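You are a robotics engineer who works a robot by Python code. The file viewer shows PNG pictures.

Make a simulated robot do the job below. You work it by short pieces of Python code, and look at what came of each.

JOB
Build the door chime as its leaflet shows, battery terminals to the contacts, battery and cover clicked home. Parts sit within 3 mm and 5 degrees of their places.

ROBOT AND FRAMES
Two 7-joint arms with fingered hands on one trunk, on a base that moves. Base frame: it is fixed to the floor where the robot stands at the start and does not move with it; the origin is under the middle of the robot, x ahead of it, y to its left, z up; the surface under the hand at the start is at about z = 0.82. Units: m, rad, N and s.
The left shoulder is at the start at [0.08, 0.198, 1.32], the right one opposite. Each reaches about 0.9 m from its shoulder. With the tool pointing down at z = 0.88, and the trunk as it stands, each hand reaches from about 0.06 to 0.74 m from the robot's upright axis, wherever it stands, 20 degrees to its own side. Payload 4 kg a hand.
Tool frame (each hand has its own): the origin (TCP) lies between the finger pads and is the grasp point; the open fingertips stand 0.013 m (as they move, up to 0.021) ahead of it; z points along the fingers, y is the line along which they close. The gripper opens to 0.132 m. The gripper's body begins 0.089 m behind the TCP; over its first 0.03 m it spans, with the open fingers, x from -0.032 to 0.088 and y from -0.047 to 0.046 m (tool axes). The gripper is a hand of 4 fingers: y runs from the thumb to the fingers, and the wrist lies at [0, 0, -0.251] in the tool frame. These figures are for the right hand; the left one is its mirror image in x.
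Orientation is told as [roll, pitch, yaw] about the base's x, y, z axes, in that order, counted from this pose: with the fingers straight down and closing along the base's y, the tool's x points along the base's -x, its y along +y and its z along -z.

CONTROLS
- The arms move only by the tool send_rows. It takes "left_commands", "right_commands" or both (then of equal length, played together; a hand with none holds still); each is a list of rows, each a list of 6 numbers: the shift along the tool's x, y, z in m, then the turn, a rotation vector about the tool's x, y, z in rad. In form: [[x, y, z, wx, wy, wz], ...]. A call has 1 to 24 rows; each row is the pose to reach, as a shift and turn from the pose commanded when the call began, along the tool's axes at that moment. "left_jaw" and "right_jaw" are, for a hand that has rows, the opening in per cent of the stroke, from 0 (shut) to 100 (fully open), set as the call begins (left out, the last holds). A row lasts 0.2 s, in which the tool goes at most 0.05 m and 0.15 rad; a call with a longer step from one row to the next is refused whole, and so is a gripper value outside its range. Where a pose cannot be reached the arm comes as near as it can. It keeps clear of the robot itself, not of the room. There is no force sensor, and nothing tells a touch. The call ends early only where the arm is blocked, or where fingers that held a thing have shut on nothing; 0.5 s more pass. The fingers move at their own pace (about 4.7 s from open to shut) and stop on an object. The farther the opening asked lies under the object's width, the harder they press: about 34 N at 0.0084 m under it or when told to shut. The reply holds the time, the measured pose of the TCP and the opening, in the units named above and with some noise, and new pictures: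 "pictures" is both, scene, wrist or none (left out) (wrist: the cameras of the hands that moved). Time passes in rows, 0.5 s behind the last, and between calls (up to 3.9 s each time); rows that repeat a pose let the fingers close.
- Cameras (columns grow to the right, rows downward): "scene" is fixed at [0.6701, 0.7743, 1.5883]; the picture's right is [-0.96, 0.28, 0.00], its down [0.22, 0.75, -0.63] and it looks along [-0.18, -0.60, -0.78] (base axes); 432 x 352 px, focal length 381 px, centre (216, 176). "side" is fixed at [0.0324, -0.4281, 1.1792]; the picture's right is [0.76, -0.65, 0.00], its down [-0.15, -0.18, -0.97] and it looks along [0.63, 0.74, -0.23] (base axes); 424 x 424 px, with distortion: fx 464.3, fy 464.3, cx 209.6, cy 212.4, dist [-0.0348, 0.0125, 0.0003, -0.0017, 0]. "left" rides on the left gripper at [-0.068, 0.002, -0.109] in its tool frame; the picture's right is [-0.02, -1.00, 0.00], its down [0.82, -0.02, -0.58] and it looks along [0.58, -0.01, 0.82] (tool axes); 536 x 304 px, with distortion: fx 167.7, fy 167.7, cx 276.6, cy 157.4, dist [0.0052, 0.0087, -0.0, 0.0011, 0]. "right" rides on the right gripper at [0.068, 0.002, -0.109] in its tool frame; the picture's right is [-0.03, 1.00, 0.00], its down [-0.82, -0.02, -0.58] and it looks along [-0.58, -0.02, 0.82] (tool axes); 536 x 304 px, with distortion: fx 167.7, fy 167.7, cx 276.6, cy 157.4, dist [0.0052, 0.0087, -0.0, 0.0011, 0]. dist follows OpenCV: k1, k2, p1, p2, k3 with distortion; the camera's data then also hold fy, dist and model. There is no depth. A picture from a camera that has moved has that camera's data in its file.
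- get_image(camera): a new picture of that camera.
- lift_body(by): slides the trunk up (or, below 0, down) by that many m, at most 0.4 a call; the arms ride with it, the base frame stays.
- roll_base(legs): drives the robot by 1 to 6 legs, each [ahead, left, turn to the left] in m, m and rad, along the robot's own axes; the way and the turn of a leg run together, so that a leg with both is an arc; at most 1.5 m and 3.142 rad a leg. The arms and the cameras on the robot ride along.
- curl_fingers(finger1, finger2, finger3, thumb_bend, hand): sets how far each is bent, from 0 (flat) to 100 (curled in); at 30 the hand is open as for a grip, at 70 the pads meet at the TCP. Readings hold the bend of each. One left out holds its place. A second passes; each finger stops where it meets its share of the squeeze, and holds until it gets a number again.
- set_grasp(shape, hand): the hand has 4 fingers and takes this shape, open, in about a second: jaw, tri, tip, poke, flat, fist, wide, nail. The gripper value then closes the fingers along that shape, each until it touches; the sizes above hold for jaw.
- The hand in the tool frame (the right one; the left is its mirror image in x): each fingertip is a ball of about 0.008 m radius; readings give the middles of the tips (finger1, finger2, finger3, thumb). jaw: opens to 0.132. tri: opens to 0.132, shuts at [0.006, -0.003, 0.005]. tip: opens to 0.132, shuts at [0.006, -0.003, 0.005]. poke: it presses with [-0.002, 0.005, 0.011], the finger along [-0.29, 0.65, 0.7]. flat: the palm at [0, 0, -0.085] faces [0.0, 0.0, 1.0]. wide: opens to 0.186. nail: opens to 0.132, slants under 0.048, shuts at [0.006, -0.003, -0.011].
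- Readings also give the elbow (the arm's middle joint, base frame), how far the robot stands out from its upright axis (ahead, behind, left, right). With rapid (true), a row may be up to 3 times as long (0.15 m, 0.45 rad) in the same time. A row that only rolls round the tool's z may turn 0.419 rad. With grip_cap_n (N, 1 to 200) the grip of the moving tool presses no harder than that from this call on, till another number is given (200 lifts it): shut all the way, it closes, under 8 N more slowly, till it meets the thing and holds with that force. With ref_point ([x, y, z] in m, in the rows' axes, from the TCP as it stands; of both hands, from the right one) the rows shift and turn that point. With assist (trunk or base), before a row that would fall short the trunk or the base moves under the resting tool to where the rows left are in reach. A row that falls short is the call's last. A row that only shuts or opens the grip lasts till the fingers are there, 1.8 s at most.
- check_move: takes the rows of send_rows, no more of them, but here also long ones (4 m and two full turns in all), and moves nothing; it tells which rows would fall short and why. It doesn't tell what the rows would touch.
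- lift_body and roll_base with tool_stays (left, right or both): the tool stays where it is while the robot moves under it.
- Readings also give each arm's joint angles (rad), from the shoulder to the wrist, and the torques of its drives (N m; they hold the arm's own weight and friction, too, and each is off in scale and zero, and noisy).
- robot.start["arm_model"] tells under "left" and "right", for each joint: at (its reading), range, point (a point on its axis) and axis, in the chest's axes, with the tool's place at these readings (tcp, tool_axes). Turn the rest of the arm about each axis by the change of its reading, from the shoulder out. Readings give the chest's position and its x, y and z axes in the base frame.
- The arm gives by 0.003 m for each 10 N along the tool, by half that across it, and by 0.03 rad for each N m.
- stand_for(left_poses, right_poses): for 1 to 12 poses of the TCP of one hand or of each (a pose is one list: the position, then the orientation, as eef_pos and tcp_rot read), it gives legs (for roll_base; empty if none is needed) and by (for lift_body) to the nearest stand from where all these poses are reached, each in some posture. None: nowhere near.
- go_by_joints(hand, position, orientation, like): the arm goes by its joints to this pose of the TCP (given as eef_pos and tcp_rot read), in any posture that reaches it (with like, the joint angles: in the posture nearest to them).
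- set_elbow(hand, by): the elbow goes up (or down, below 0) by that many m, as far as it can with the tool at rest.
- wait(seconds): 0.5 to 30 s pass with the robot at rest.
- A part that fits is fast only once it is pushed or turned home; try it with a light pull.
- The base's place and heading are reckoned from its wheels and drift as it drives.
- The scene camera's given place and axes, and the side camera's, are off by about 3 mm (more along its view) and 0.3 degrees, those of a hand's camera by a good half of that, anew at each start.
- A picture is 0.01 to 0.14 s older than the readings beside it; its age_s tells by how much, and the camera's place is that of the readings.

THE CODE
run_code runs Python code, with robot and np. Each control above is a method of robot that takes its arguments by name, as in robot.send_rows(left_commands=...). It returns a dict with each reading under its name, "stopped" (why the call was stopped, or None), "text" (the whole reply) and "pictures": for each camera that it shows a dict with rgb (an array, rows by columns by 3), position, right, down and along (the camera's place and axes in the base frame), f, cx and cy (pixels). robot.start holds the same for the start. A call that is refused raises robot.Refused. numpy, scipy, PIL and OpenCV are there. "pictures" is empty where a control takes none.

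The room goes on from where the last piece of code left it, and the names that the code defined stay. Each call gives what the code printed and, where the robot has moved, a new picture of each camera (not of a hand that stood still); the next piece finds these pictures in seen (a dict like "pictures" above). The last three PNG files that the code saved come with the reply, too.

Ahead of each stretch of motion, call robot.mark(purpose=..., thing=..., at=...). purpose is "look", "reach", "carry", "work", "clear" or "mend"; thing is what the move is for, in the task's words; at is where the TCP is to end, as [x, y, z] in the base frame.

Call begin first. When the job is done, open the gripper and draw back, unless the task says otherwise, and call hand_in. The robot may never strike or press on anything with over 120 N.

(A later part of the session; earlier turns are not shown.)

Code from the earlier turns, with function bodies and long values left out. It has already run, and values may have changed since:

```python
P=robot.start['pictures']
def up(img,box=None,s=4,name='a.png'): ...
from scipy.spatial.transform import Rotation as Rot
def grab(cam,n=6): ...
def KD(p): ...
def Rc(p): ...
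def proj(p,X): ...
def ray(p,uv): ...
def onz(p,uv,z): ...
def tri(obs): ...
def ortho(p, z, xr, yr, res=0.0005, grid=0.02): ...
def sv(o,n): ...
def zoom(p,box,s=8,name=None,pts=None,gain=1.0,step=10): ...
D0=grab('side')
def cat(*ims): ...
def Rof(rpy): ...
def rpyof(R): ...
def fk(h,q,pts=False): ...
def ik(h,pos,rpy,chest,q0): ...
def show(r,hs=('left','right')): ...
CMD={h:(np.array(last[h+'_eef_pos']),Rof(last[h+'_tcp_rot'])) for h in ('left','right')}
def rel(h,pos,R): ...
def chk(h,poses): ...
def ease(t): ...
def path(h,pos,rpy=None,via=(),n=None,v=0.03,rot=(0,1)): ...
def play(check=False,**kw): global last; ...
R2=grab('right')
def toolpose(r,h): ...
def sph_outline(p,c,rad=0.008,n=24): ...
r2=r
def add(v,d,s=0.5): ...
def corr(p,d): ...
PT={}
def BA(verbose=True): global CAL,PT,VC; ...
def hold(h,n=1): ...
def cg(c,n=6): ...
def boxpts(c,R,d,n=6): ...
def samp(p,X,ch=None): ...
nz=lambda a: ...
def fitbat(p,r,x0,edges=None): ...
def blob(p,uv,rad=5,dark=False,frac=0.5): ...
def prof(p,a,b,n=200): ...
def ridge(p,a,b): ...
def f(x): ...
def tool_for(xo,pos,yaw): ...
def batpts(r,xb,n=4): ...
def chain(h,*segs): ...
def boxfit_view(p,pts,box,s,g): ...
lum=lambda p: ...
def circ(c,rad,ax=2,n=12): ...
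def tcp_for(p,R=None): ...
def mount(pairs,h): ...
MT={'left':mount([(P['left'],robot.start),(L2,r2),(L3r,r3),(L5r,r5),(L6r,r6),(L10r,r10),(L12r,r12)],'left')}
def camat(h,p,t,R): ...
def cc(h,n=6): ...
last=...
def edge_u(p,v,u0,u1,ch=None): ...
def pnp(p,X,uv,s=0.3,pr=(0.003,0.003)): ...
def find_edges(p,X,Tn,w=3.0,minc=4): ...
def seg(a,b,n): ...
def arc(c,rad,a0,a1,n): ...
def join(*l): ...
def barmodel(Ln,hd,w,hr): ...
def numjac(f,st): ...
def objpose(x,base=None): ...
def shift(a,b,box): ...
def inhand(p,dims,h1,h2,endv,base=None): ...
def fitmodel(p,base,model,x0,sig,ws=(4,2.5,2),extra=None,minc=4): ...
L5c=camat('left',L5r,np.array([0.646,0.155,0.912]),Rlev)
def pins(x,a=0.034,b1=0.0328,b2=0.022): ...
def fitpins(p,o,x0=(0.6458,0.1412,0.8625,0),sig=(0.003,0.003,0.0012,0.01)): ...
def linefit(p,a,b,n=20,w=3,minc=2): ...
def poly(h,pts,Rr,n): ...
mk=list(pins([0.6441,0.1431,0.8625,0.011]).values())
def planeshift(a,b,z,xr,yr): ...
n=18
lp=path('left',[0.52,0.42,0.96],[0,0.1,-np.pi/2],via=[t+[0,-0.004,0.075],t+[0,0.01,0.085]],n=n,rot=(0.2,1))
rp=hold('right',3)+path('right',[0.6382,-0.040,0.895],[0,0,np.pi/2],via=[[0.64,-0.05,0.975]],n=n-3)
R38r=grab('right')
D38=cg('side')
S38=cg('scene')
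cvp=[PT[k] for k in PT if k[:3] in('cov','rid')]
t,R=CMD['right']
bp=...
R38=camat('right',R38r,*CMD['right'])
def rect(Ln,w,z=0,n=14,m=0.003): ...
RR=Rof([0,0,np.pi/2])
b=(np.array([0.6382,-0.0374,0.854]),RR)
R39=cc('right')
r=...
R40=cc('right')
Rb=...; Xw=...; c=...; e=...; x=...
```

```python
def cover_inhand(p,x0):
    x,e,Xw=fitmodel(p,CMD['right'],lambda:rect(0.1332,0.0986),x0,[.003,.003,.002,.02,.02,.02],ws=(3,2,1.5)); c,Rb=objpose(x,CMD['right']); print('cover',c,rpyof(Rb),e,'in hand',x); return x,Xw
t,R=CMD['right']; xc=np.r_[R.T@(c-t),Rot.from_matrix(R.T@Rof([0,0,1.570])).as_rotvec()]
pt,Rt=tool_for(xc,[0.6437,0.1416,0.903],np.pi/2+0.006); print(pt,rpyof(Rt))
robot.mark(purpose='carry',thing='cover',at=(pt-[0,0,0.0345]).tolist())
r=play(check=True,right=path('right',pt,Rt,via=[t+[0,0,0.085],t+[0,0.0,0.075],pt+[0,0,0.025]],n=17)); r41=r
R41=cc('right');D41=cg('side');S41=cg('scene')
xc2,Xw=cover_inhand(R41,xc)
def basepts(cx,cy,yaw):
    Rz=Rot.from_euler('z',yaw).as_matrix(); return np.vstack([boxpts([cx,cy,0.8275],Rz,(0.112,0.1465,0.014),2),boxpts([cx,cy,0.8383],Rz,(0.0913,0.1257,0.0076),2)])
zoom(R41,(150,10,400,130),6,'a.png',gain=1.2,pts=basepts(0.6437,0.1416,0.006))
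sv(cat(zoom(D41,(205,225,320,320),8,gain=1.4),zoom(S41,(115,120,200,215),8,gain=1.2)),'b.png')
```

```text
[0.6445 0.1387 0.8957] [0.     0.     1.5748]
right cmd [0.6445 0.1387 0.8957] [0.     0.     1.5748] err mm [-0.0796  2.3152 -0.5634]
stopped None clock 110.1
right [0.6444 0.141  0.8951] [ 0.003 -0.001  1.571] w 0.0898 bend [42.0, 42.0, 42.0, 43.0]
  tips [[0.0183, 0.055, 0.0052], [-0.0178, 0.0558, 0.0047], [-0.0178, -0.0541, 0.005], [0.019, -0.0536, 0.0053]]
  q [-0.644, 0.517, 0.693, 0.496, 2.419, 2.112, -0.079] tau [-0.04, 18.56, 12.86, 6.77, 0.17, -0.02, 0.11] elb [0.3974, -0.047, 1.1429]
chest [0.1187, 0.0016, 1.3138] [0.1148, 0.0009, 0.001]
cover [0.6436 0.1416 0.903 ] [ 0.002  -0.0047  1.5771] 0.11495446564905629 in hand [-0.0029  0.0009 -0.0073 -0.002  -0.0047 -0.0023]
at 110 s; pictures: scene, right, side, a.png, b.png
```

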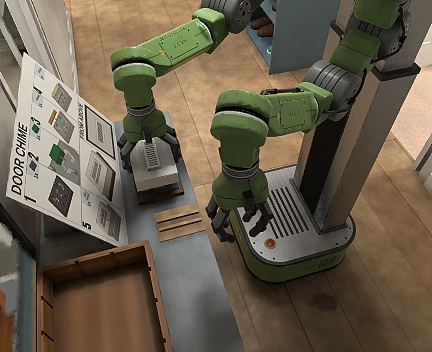

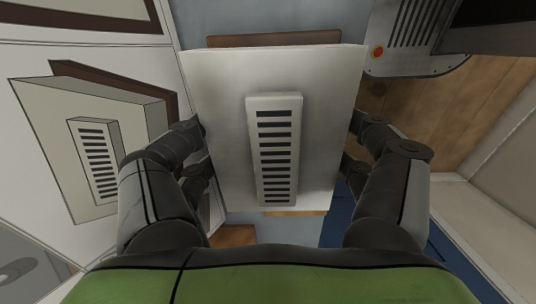

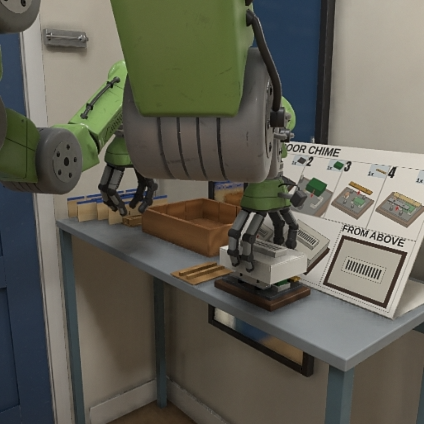

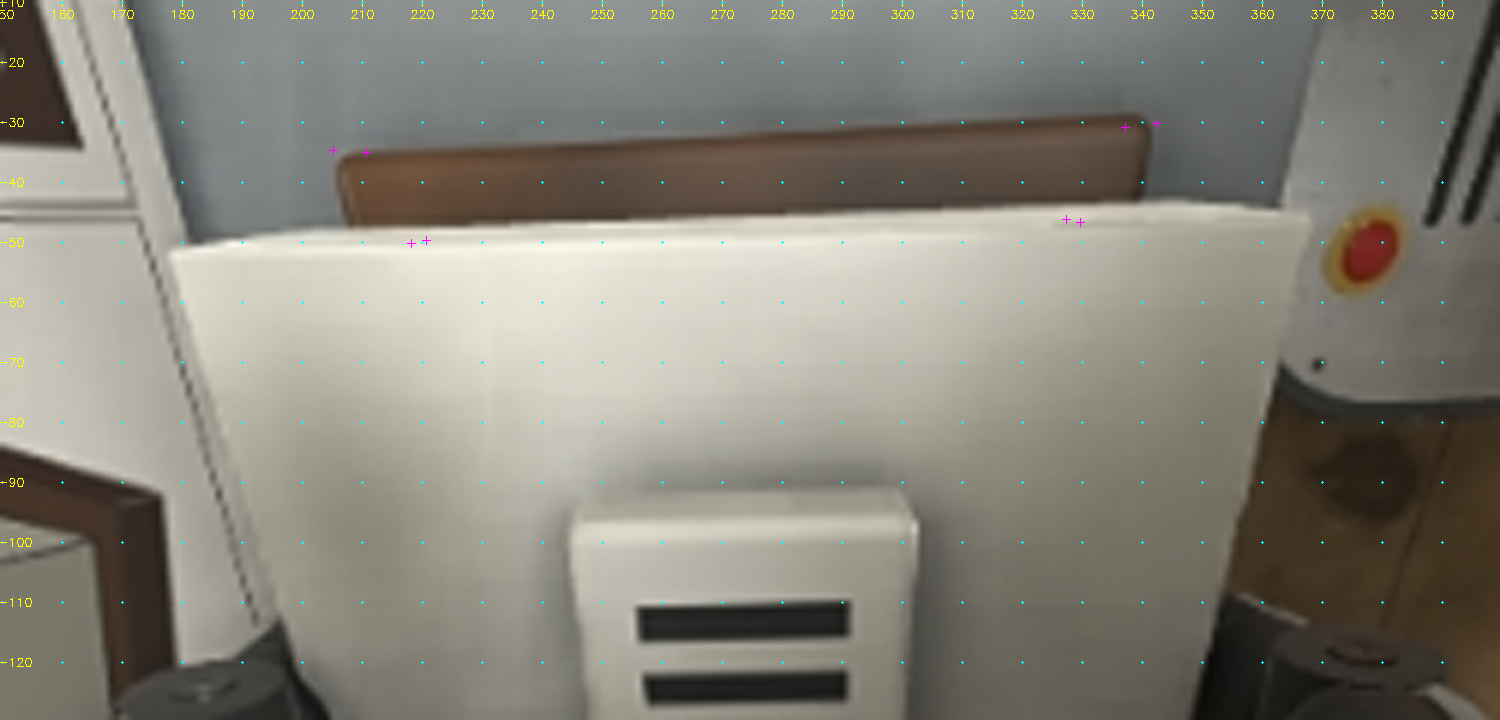

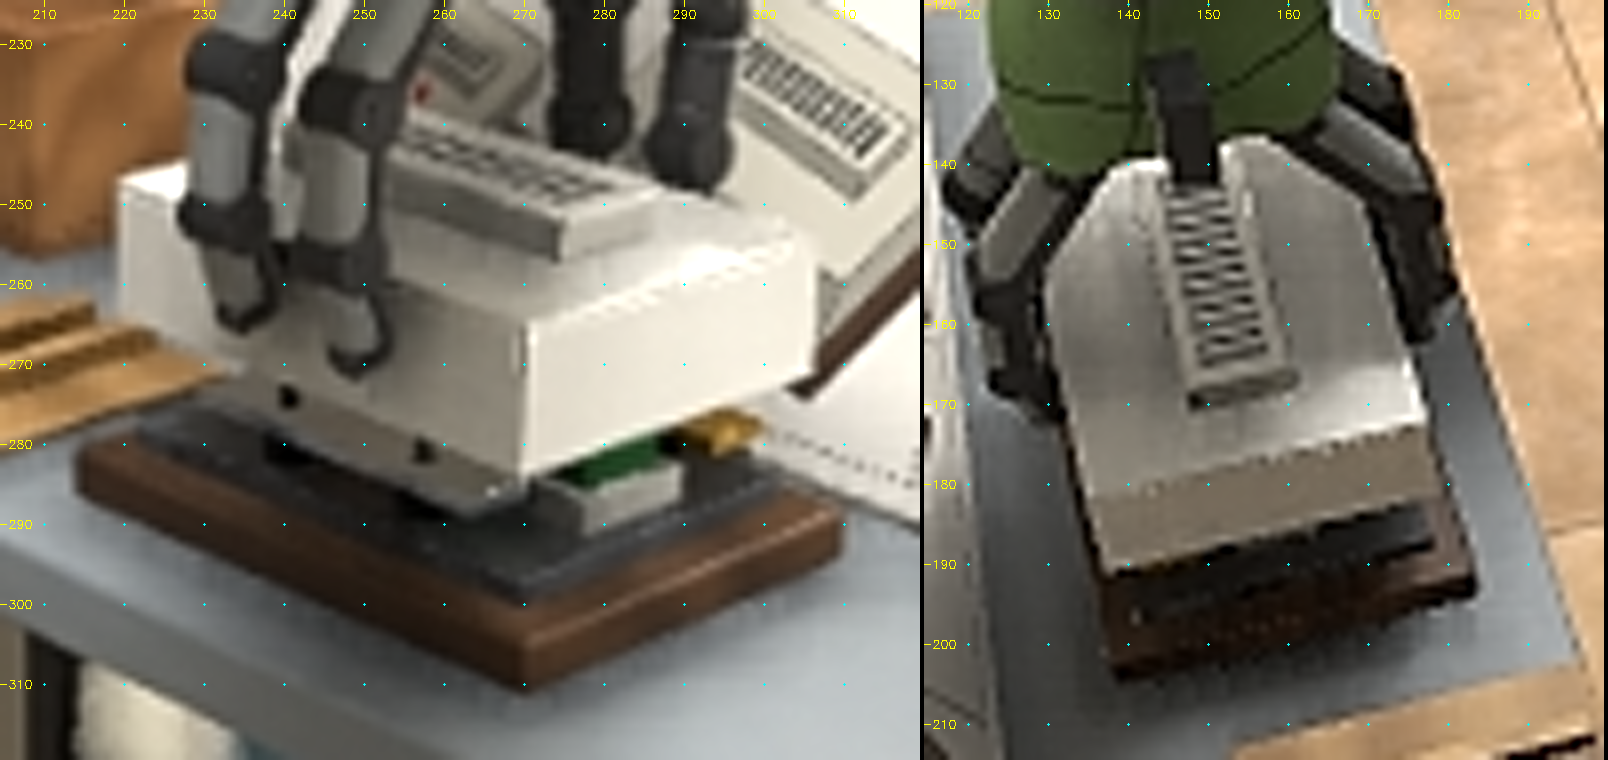

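```python
def rimcheck(p,zb):
    print('base end',linefit(p,[0.592,0.068,0.833],[0.695,0.068,0.833],30))
    print('base far',linefit(p,[0.6995,0.0705,0.8335],[0.6995,0.0745,0.8335],8,2.5),'| near',linefit(p,[0.588,0.0705,0.8335],[0.588,0.0745,0.8335],8,2.5))
    print('cover foot',linefit(p,[0.598,0.075,zb],[0.689,0.075,zb],30,2.5))
rimcheck(R41,0.869)
c,Rb=objpose(xc2,CMD['right']); cp_=boxpts(c+Rb@[0,0,0.017],Rb,(0.1332,0.0986,0.034),2)
sv(cat(zoom(D41,(205,235,320,320),9,gain=1.3,pts=np.vstack([cp_,basepts(0.6437,0.1416,0.006)])),zoom(S41,(125,160,190,215),9,gain=1.2,pts=np.vstack([cp_,basepts(0.6437,0.1416,0.006)]))),'b.png')
print('L5 base -y',linefit(L5c,[0.595,0.068,0.833],[0.698,0.068,0.833],30),'plate -y',linefit(L5c,[0.604,0.0785,0.842],[0.688,0.0785,0.842],30))
print('L5 base x',linefit(L5c,[0.7025,0.075,0.8335],[0.7025,0.12,0.8335]),linefit(L5c,[0.5905,0.075,0.8335],[0.5905,0.12,0.8335]),'plate x',linefit(L5c,[0.692,0.085,0.842],[0.692,0.12,0.842]),linefit(L5c,[0.601,0.085,0.842],[0.601,0.12,0.842]))
```

```text
base end at 0.0678 yaw 0.0204 n 24 rms 0.04 mm
base far at 0.7011 yaw -0.0839 n 8 rms 0.17 mm | near at 0.5879 yaw -0.0010 n 8 rms 0.06 mm
cover foot at 0.0760 yaw 0.0070 n 27 rms 0.05 mm
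L5 base -y at 0.0666 yaw 0.0008 n 30 rms 0.07 mm plate -y at 0.0791 yaw -0.0123 n 27 rms 0.08 mm
L5 base x at 0.7031 yaw 0.0021 n 16 rms 0.05 mm at 0.5891 yaw -0.0066 n 19 rms 0.06 mm plate x at 0.6921 yaw 0.0069 n 12 rms 0.05 mm at 0.6007 yaw 0.0036 n 16 rms 0.05 mm
at 110 s; pictures: b.png
```

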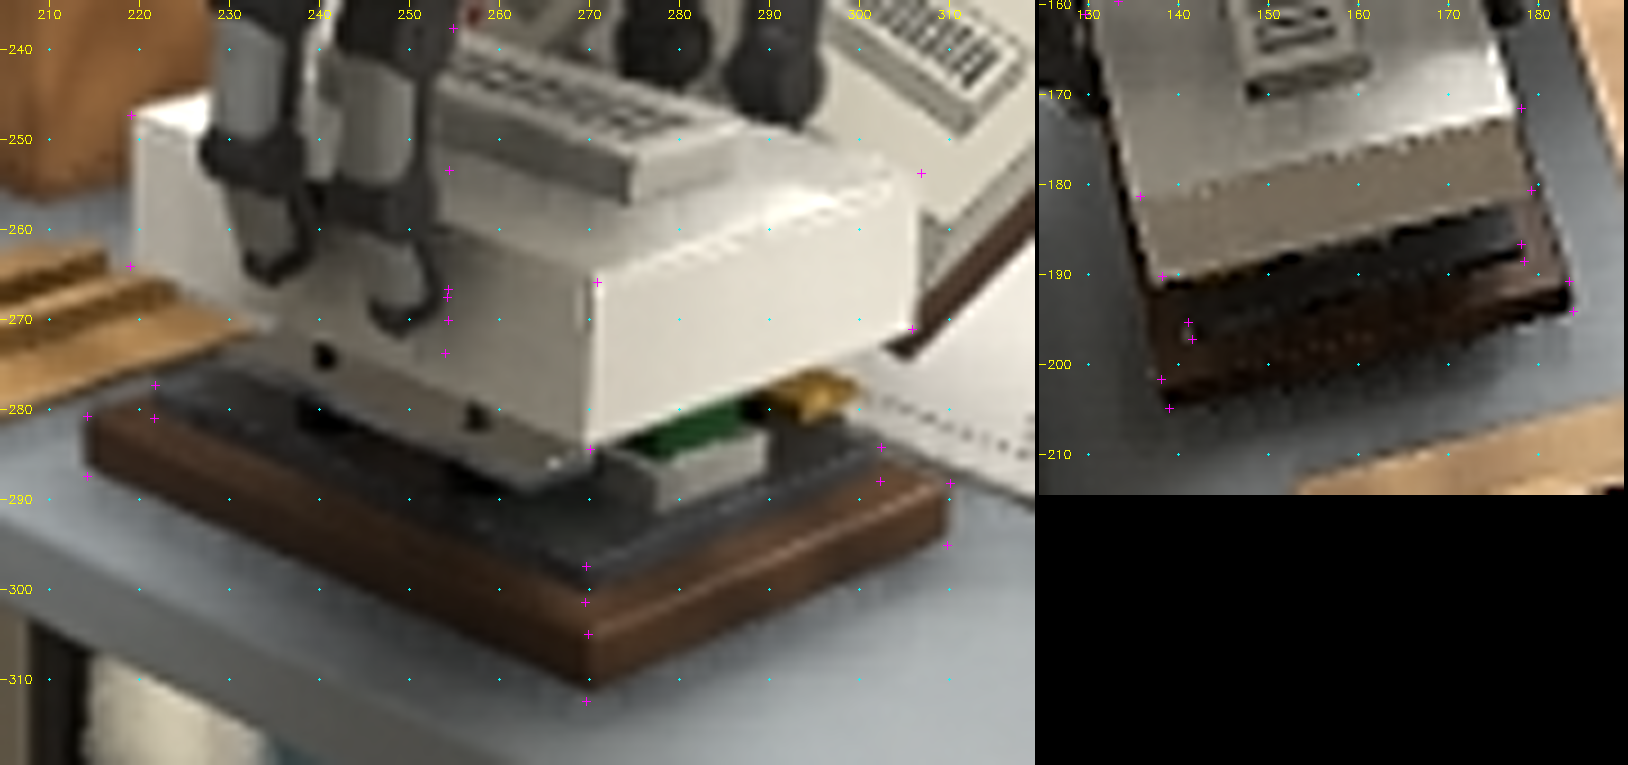

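```python
print('S cover top',linefit(S41,[0.598,0.2095,0.903],[0.69,0.2095,0.903],30,2),'| foot',linefit(S41,[0.598,0.2095,0.869],[0.69,0.2095,0.869],30,2),'| base foot',linefit(S41,[0.592,0.216,0.821],[0.696,0.216,0.821],30,2))
print('D cover foot r',linefit(D41,[0.598,0.076,0.869],[0.675,0.076,0.869],30,2),'| base r',linefit(D41,[0.592,0.068,0.821],[0.696,0.068,0.821],30,2))
print('R38 base end',linefit(R38,[0.592,0.068,0.8205],[0.695,0.068,0.8205],30,2))
xc=xc2.copy(); xc[3:5]*=0.5
yw=np.pi/2+0.015
pt,Rt=tool_for(xc,[0.6433,0.141,0.8795],yw); print(pt,rpyof(Rt))
r=play(check=True,right=path('right',pt,Rt,via=[pt+[0,0,0.02]],n=6,rot=(0,0.5)))
R42=cc('right');D42=cg('side');S42=cg('scene')
xc2,Xw=cover_inhand(R42,xc); rimcheck(R42,0.8455)
zoom(R42,(150,10,400,90),6,'a.png',gain=1.2)
sv(cat(zoom(D42,(205,235,320,320),9,gain=1.4),zoom(S42,(125,160,190,215),9,gain=1.4)),'b.png')
```

```text
S cover top at 0.2088 yaw 0.0094 n 28 rms 0.64 mm | foot at 0.2103 yaw 0.0175 n 28 rms 0.39 mm | base foot at 0.2176 yaw 0.0262 n 29 rms 1.85 mm
D cover foot r at 0.0743 yaw -0.0148 n 26 rms 0.31 mm | base r at 0.0692 yaw 0.0100 n 26 rms 0.27 mm
R38 base end at 0.0699 yaw 0.0155 n 28 rms 0.15 mm
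[0.6442 0.1381 0.8722] [-0.001   0.0023  1.5835]
right cmd [0.6442 0.1381 0.8722] [-0.001   0.0023  1.5835] err mm [0.5582 2.0124 0.5421]
stopped None clock 111.8
right [0.6448 0.1401 0.8727] [0.006 0.    1.58 ] w 0.0898 bend [42.0, 42.0, 42.0, 43.0]
  tips [[0.0183, 0.055, 0.0052], [-0.0178, 0.0558, 0.0047], [-0.0178, -0.0541, 0.005], [0.019, -0.0536, 0.0053]]
  q [-0.644, 0.529, 0.628, 0.504, 2.459, 2.04, -0.047] tau [0.29, 18.19, 13.3, 6.95, -0.02, 0.19, 0.0] elb [0.3976, -0.0456, 1.1354]
chest [0.1187, 0.0017, 1.3138] [0.1148, 0.0009, 0.001]
cover [0.6434 0.141  0.8795] [ 0.0031 -0.0009  1.5855] 0.08707931908794918 in hand [-0.0029  0.0008 -0.0074 -0.0041 -0.0032 -0.002 ]
base end at 0.0672 yaw 0.0210 n 26 rms 0.05 mm
base far at 0.7009 yaw -0.0327 n 8 rms 0.06 mm | near at 0.5882 yaw 0.0039 n 8 rms 0.06 mm
cover foot at 0.0754 yaw 0.0160 n 28 rms 0.05 mm
at 112 s; pictures: scene, right, side, a.png, b.png
```

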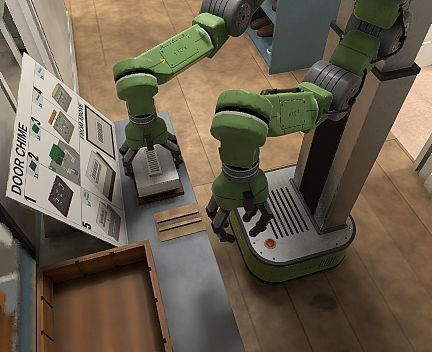

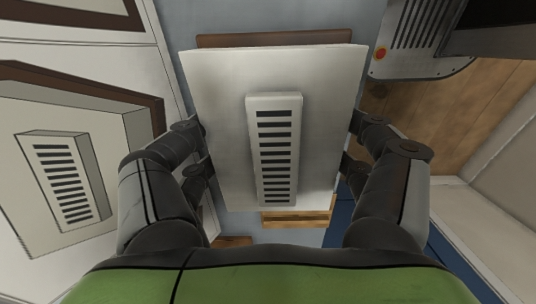

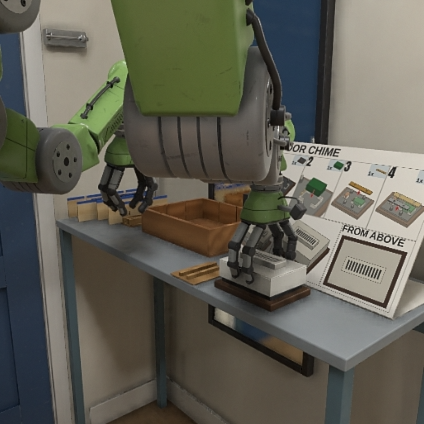

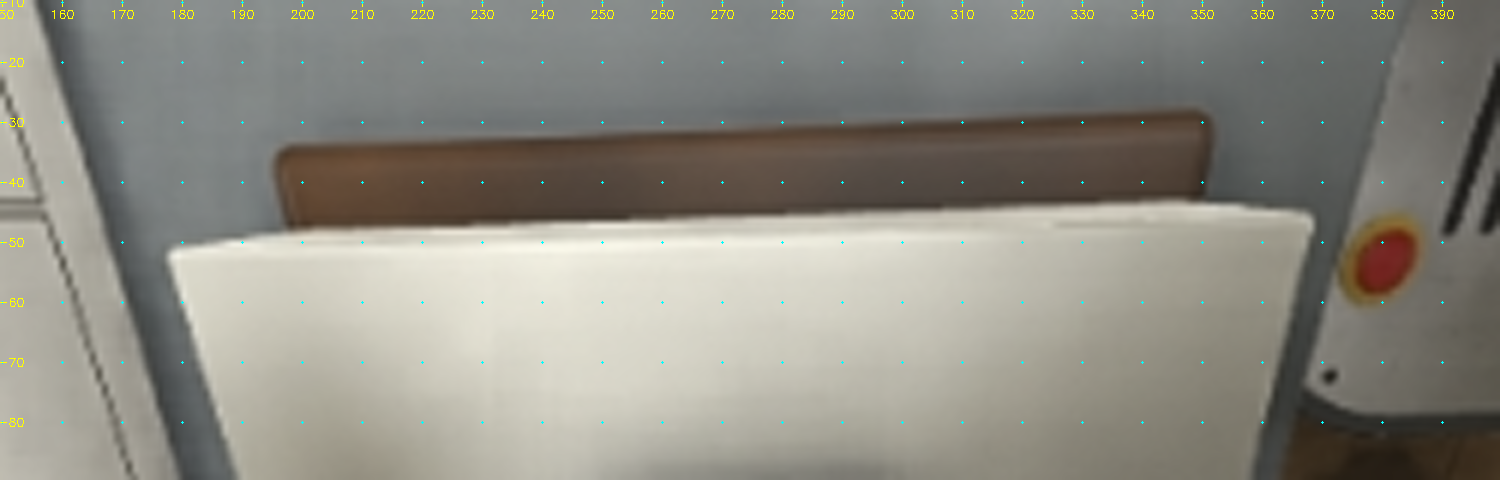

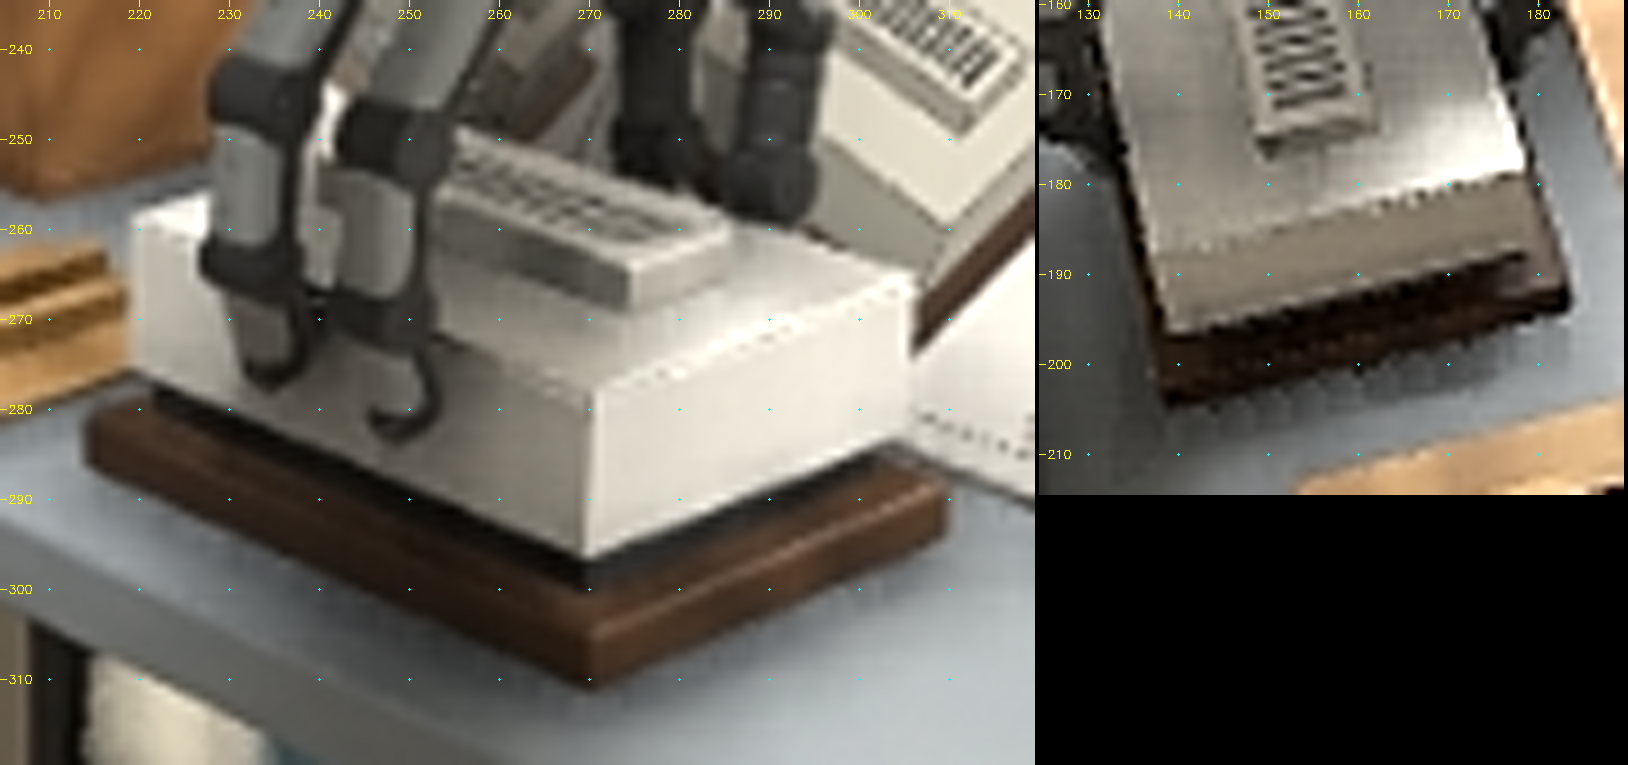

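```python
yw=np.pi/2+0.018
pt,Rt=tool_for(xc,[0.6429,0.1402,0.8705],yw)
r=play(right=path('right',pt,Rt,via=[pt+[0,0,0.009],pt+[0,0,0.008]],n=6,rot=(0,0.4)))
def look(zb):
    global Rk,Dk,Sk
    Rk=cc('right');Dk=cg('side');Sk=cg('scene')
    cover_inhand(Rk,xc); rimcheck(Rk,zb)
    print('corner column',np.round(lum(Dk)[294:306,271]).astype(int).tolist(),np.round(lum(Dk)[282:294,300]).astype(int).tolist(),np.round(lum(Dk)[276:288,223]).astype(int).tolist())
    zoom(Rk,(150,10,400,90),6,'a.png',gain=1.2)
    sv(cat(zoom(Dk,(205,235,320,320),9,gain=1.4),zoom(Sk,(125,160,190,215),9,gain=1.4)),'b.png')
look(0.8365)
```

```text
right cmd [0.6439 0.1373 0.8632] [-0.001   0.0023  1.5865] err mm [ 0.7494  2.1096 -0.5579]
stopped None clock 113.3
right [0.6446 0.1394 0.8626] [0.003 0.    1.589] w 0.0897 bend [42.0, 42.0, 42.0, 43.0]
  tips [[0.0183, 0.055, 0.0052], [-0.0178, 0.0558, 0.0047], [-0.0178, -0.0541, 0.005], [0.019, -0.0536, 0.0053]]
  q [-0.642, 0.531, 0.606, 0.506, 2.475, 2.014, -0.044] tau [1.36, 17.72, 11.4, 5.6, -0.49, -0.14, 0.02] elb [0.398, -0.0456, 1.1326]
chest [0.1186, 0.002, 1.3138] [0.1148, 0.0009, 0.001]
cover [0.6429 0.1403 0.8706] [ 0.0036 -0.0029  1.5883] 0.10018913198203444 in hand [-0.003   0.0008 -0.0075 -0.0046 -0.0053 -0.0018]
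base end at 0.0674 yaw 0.0141 n 28 rms 0.04 mm
base far at 0.7002 yaw 0.0173 n 8 rms 0.07 mm | near at 0.5878 yaw -0.0473 n 7 rms 0.06 mm
cover foot at 0.0747 yaw 0.0195 n 27 rms 0.04 mm
corner column [149, 151, 147, 144, 140, 136, 136, 99, 45, 42, 53, 58] [163, 162, 158, 155, 150, 147, 147, 117, 53, 50, 64, 60] [117, 117, 111, 112, 114, 108, 42, 37, 41, 39, 31, 30]
at 113 s; pictures: scene, right, side, a.png, b.png
```

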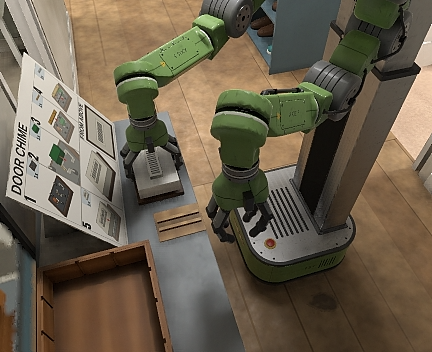

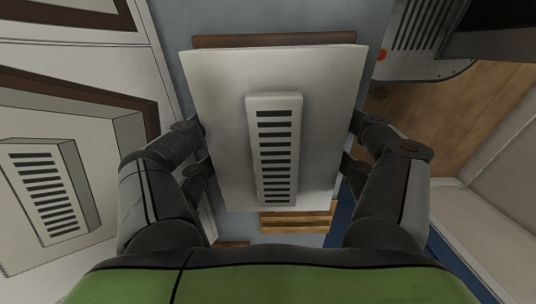

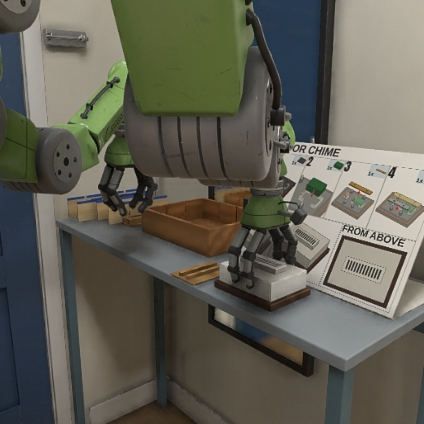

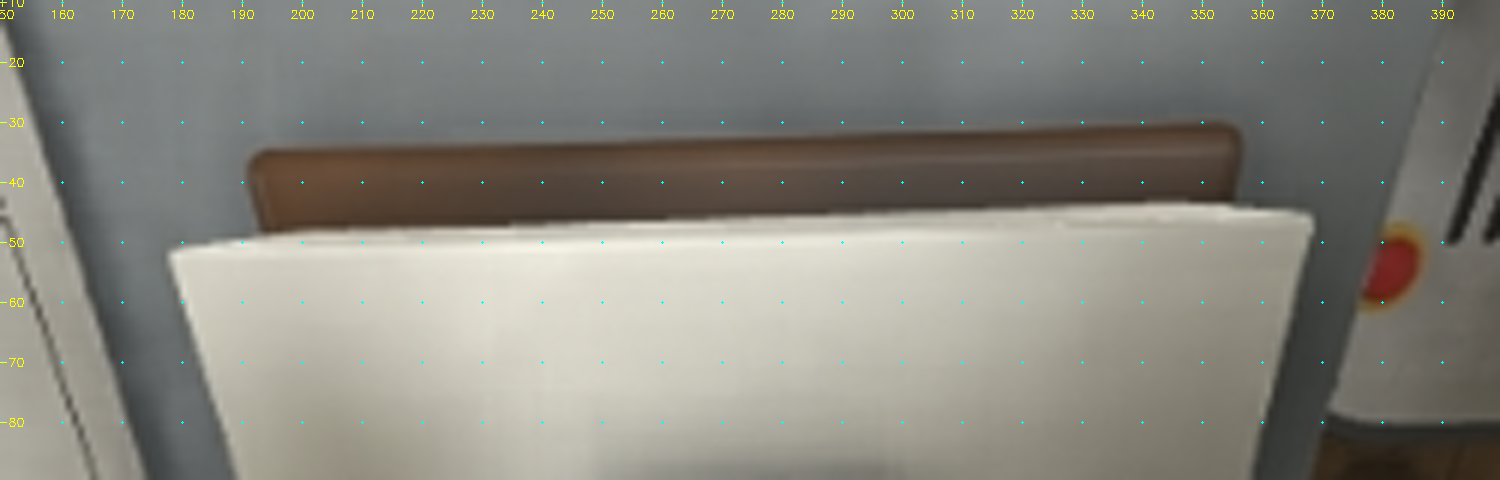

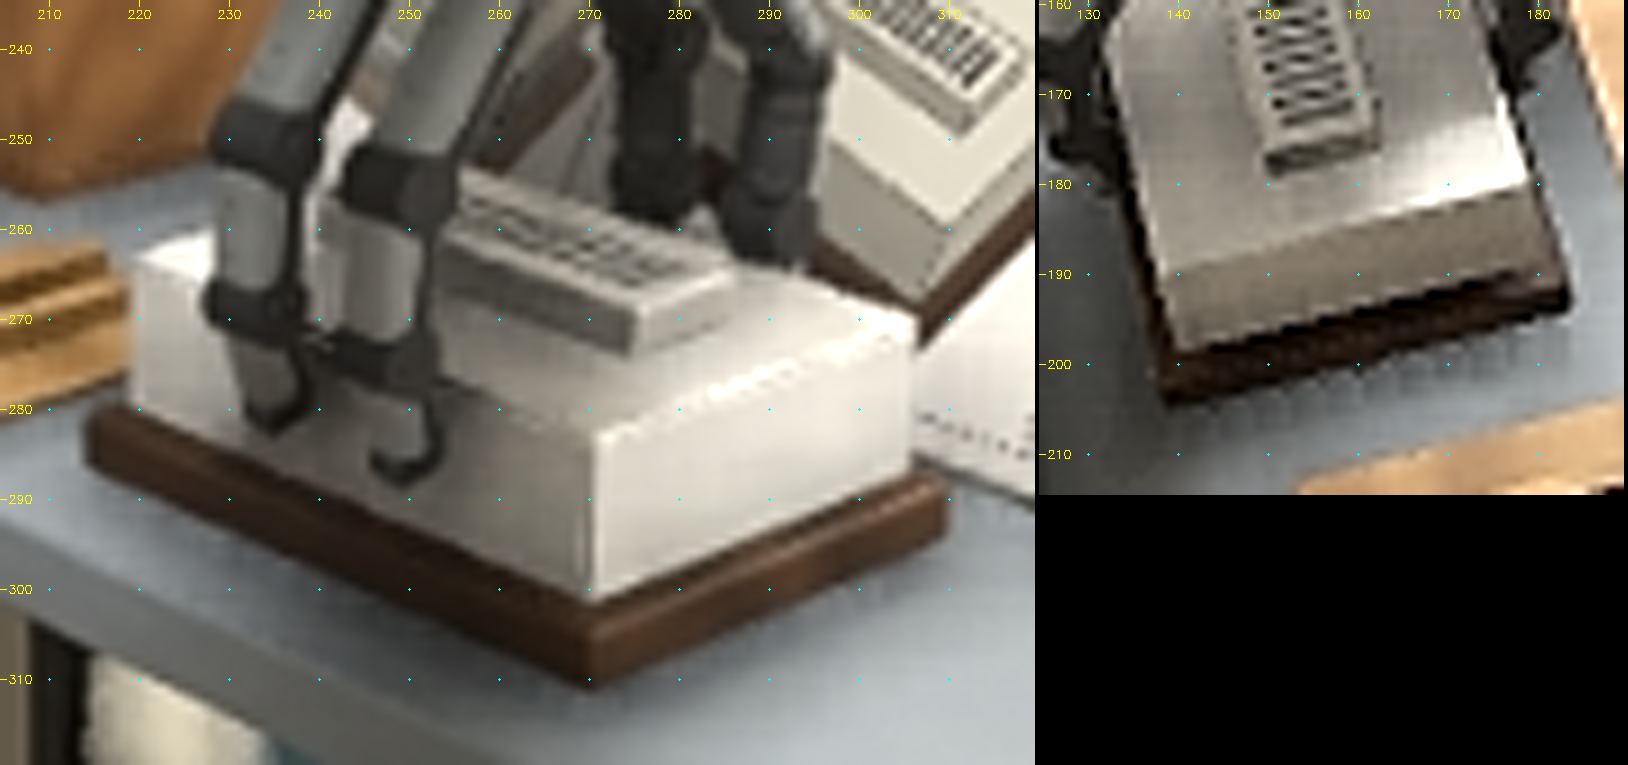

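```python
yw=np.pi/2+0.015
robot.mark(purpose='work',thing='cover',at=[0.6439,0.1373,0.861])
pt,Rt=tool_for(xc,[0.6435,0.1405,0.8575],yw)
r=play(right=path('right',pt,Rt,n=7))
look(0.8345)
```

```text
right cmd [0.6444 0.1376 0.8502] [-0.001   0.0023  1.5835] err mm [ 0.0582  1.8124 10.9421]
stopped None clock 114.7
right [0.6445 0.1394 0.8611] [-0.004 -0.002  1.586] w 0.0891 bend [42.0, 42.0, 43.0, 44.0]
  tips [[0.0183, 0.055, 0.0052], [-0.0178, 0.0558, 0.0047], [-0.0184, -0.0529, 0.0053], [0.0192, -0.0528, 0.0054]]
  q [-0.642, 0.553, 0.572, 0.501, 2.489, 1.986, -0.028] tau [0.63, 10.22, 3.79, 1.59, -0.15, -1.3, 0.08] elb [0.3993, -0.0445, 1.1334]
chest [0.1133, -0.0, 1.3132] [0.1147, 0.0008, 0.001]
cover [0.6431 0.1404 0.8583] [0.0044 0.0018 1.5859] 0.08777082323393591 in hand [-0.0028  0.0013 -0.0081 -0.0054 -0.0005 -0.0025]
base end at 0.0671 yaw 0.0142 n 22 rms 0.03 mm
base far at 0.6990 yaw 0.1471 n 3 rms 0.74 mm | near at 0.5873 yaw 0.3094 n 4 rms 0.10 mm
cover foot at 0.0745 yaw 0.0164 n 27 rms 0.04 mm
corner column [148, 147, 145, 142, 138, 135, 136, 129, 69, 47, 56, 59] [162, 160, 158, 154, 152, 146, 146, 129, 58, 50, 66, 63] [113, 111, 110, 106, 104, 104, 92, 44, 43, 40, 30, 30]
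at 115 s; pictures: scene, side, a.png, b.png
```

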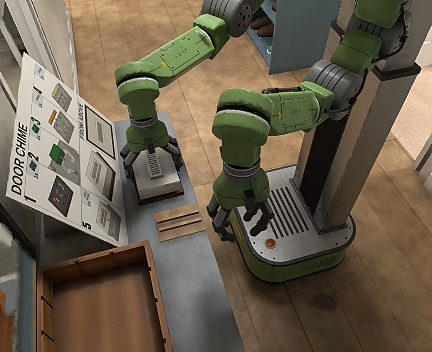

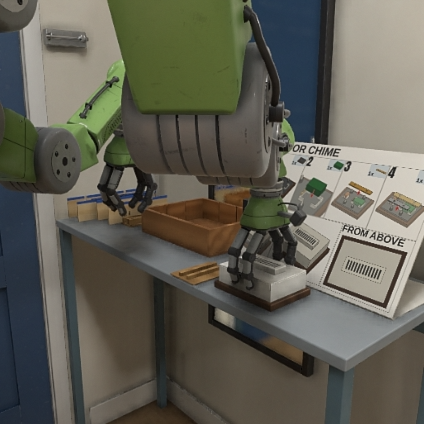

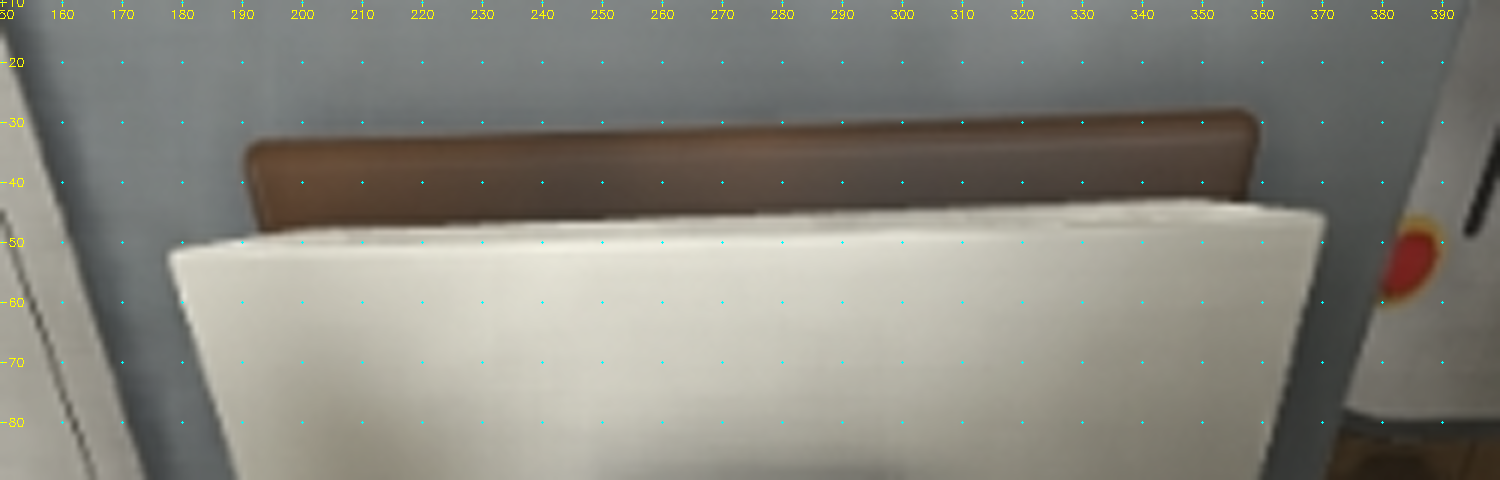

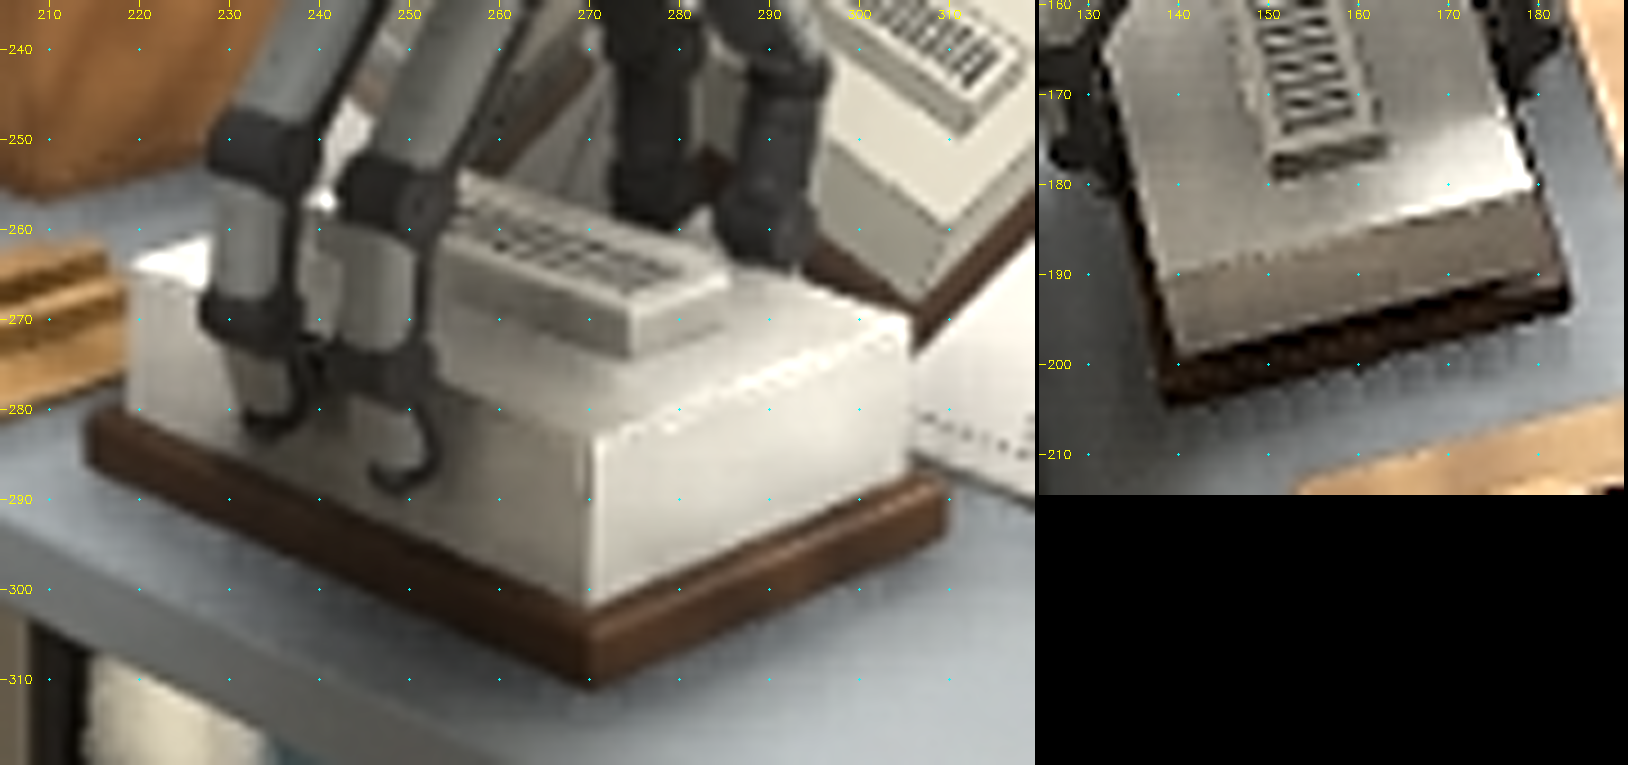

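```python
def hfit(p,a,b,n=30,w=1.8):
    X,Tn=seg(a,b,n); idx,uv,nv=find_edges(p,X,Tn,w,2); X=X[idx]
    e=((uv-proj(p,X))*nv).sum(1); g=((proj(p,X+[0,0,1e-3])-proj(p,X))*nv).sum(1); dz=e/g
    return '%.2f (sd %.2f n %d, ends %.2f %.2f)'%(a[2]*1000+np.median(dz),dz.std(),len(dz),np.median(dz[:8]),np.median(dz[-8:]))
def heights(p,cx,cy,yaw,w,Ln,z,parts=((-.48,.48),)):
    Rz=Rot.from_euler('z',yaw).as_matrix(); c=np.array([cx,cy,z])
    return 'end '+hfit(p,c+Rz@[-w*.47,-Ln/2,0],c+Rz@[w*.47,-Ln/2,0])+' side '+' '.join(hfit(p,c+Rz@[-w/2,Ln*a,0],c+Rz@[-w/2,Ln*b,0]) for a,b in parts)
Dp=cg('side',12); D0c=corr(D0,CAL['side'])
print('cover foot on table',heights(D0c,0.638,-0.0374,0,0.0986,0.133,0.82))
print('cover foot now',heights(Dp,0.644,0.1425,0.012,0.0986,0.133,0.8345))
print('base foot now',heights(Dp,0.644,0.1425,0.012,0.113,0.1475,0.821))
print('plate foot',heights(D38,0.644,0.1425,0.012,0.0913,0.1257,0.8345))
def rid(cx,cy,yaw,z): return boxpts([cx,cy,z],Rot.from_euler('z',yaw).as_matrix(),(0.030,0.090,0.012),2)
def cov(cx,cy,yaw,z): return boxpts([cx,cy,z],Rot.from_euler('z',yaw).as_matrix(),(0.0986,0.133,0.034),2)
zoom(Dp,(208,248,318,318),13,'a.png',gain=1.4,pts=np.vstack([rid(.644,.1425,.012,.8745),cov(.644,.1425,.012,.8515),basepts(.644,.1425,.012)[:24]]))
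zoom(D0c,(283,283,398,358),12,'b.png',gain=1.1,pts=np.vstack([rid(.638,-.0374,0,.860),cov(.638,-.0374,0,.837)]))
```

```text
cover foot on table end 817.36 (sd 0.17 n 30, ends -2.47 -2.75) side 820.25 (sd 1.17 n 19, ends -0.14 0.66)
cover foot now end 835.18 (sd 0.19 n 30, ends 0.68 0.70) side 835.34 (sd 0.26 n 30, ends 0.89 0.89)
base foot now end 821.32 (sd 0.30 n 30, ends 0.40 0.16) side 822.44 (sd 0.29 n 30, ends 1.23 1.58)
plate foot end 835.15 (sd 0.46 n 23, ends 0.60 0.57) side 835.85 (sd 0.25 n 30, ends 1.21 1.48)
at 115 s; pictures: a.png, b.png
```

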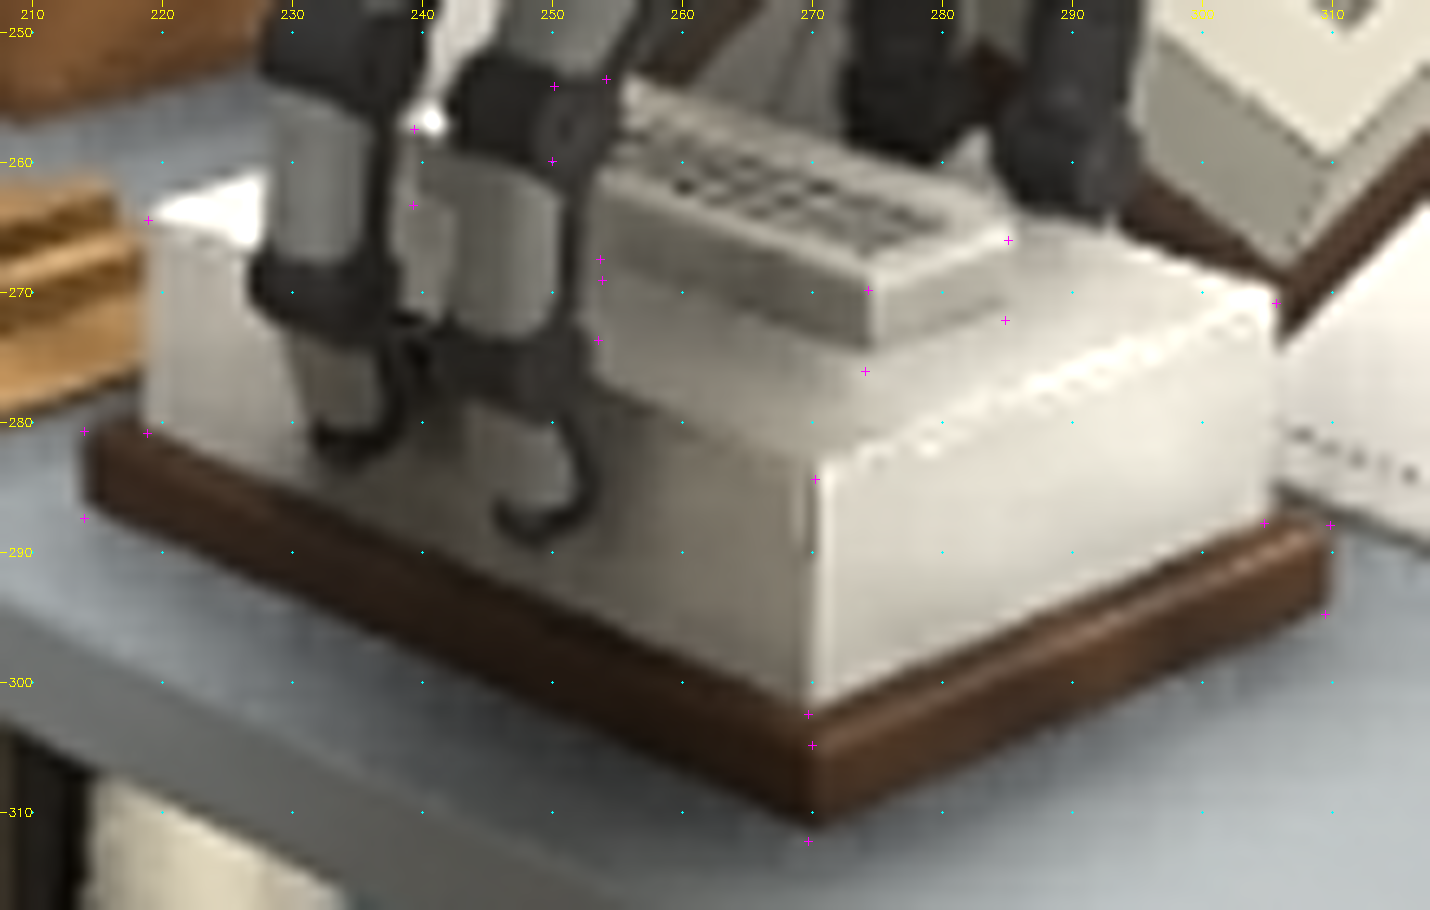

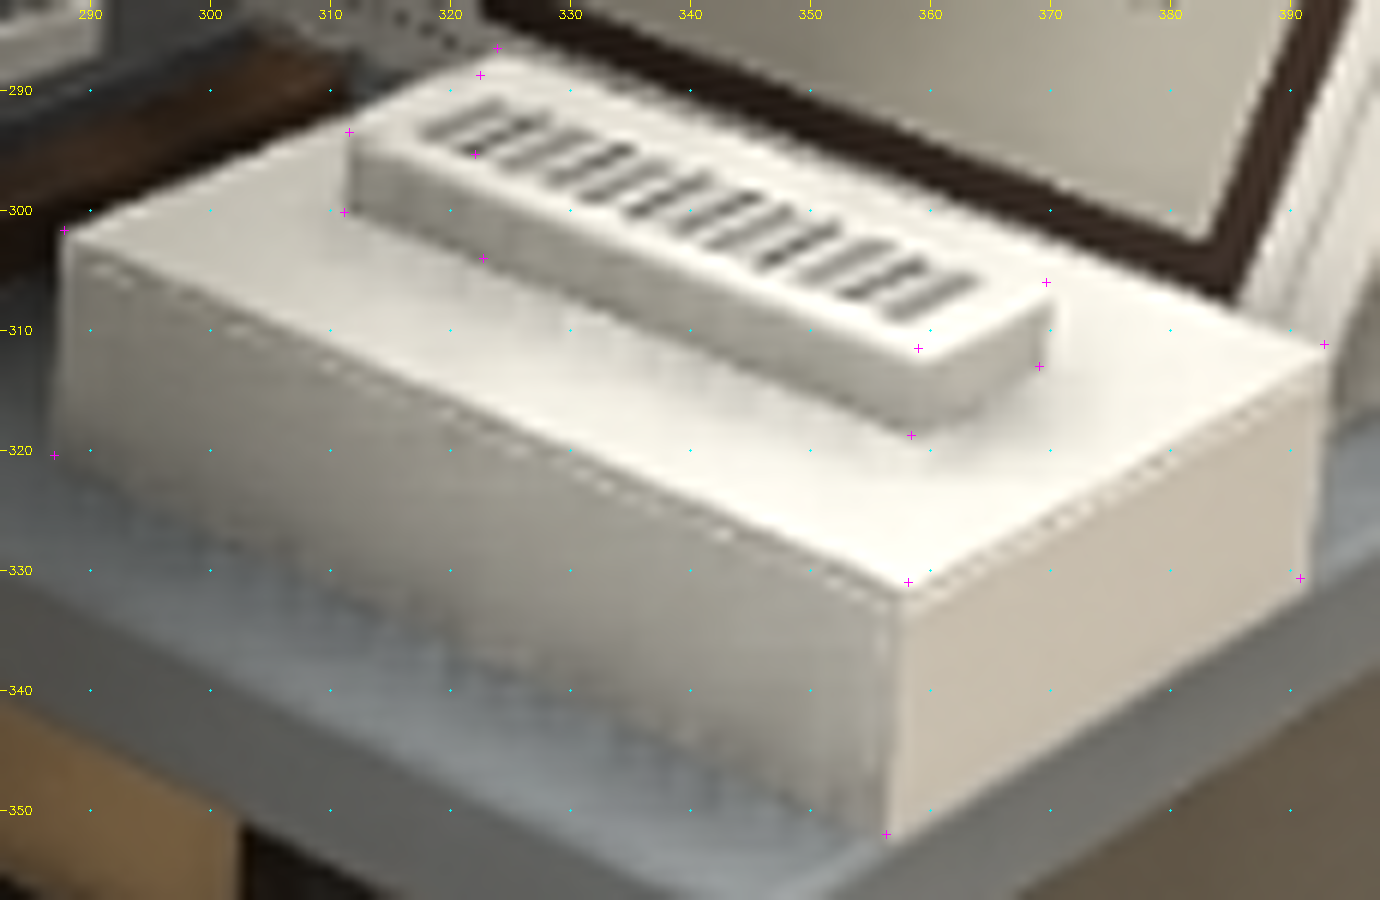

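```python
pt,Rt=tool_for(xc,[0.6429,0.1402,0.8725],np.pi/2+0.015)
robot.mark(purpose='work',thing='cover',at=pt.tolist())
r=play(right=path('right',pt,Rt,n=6))
look(0.8375); Dq=cg('side',12)
print('cover foot now',heights(Dq,0.644,0.1425,0.012,0.0986,0.133,0.836))
print('base foot now',heights(Dq,0.644,0.1425,0.012,0.113,0.1475,0.822))
```

```text
right cmd [0.6438 0.1373 0.8652] [-0.001   0.0023  1.5835] err mm [-0.6418 -0.3876 -3.1579]
stopped None clock 116.3
right [0.6432 0.1369 0.862 ] [-0.001  0.002  1.588] w 0.089 bend [42.0, 42.0, 42.0, 44.0]
  tips [[0.0183, 0.055, 0.0052], [-0.0178, 0.0558, 0.0047], [-0.0184, -0.0538, 0.0047], [0.0182, -0.0544, 0.0048]]
  q [-0.642, 0.517, 0.613, 0.517, 2.468, 2.018, -0.045] tau [0.16, 21.73, 14.01, 7.33, -0.06, 0.02, 0.13] elb [0.3965, -0.0475, 1.129]
chest [0.1182, 0.0013, 1.3135] [0.1149, 0.001, 0.001]
cover [0.6426 0.1403 0.8725] [ 0.0014 -0.0014  1.5857] 0.08644337948024994 in hand [-0.003   0.0012 -0.0073 -0.0024 -0.0037 -0.0022]
base end at 0.0666 yaw 0.0147 n 16 rms 0.05 mm
base far at 0.7010 yaw 0.0232 n 8 rms 0.02 mm | near at 0.5682 yaw -10.7500 n 2 rms 0.00 mm
cover foot at 0.0747 yaw 0.0176 n 30 rms 0.05 mm
corner column [115, 115, 114, 112, 111, 112, 114, 119, 102, 55, 45, 48] [163, 161, 159, 155, 151, 145, 140, 140, 104, 51, 58, 73] [115, 115, 109, 106, 104, 108, 96, 48, 43, 42, 32, 30]
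cover foot now end 833.73 (sd 0.20 n 30, ends -2.37 -2.21) side 835.06 (sd 0.20 n 30, ends -0.95 -0.88)
base foot now end 819.79 (sd 0.34 n 30, ends -2.24 -2.47) side 822.21 (sd 0.25 n 30, ends -0.06 0.29)
at 116 s; pictures: scene, side, a.png, b.png
```

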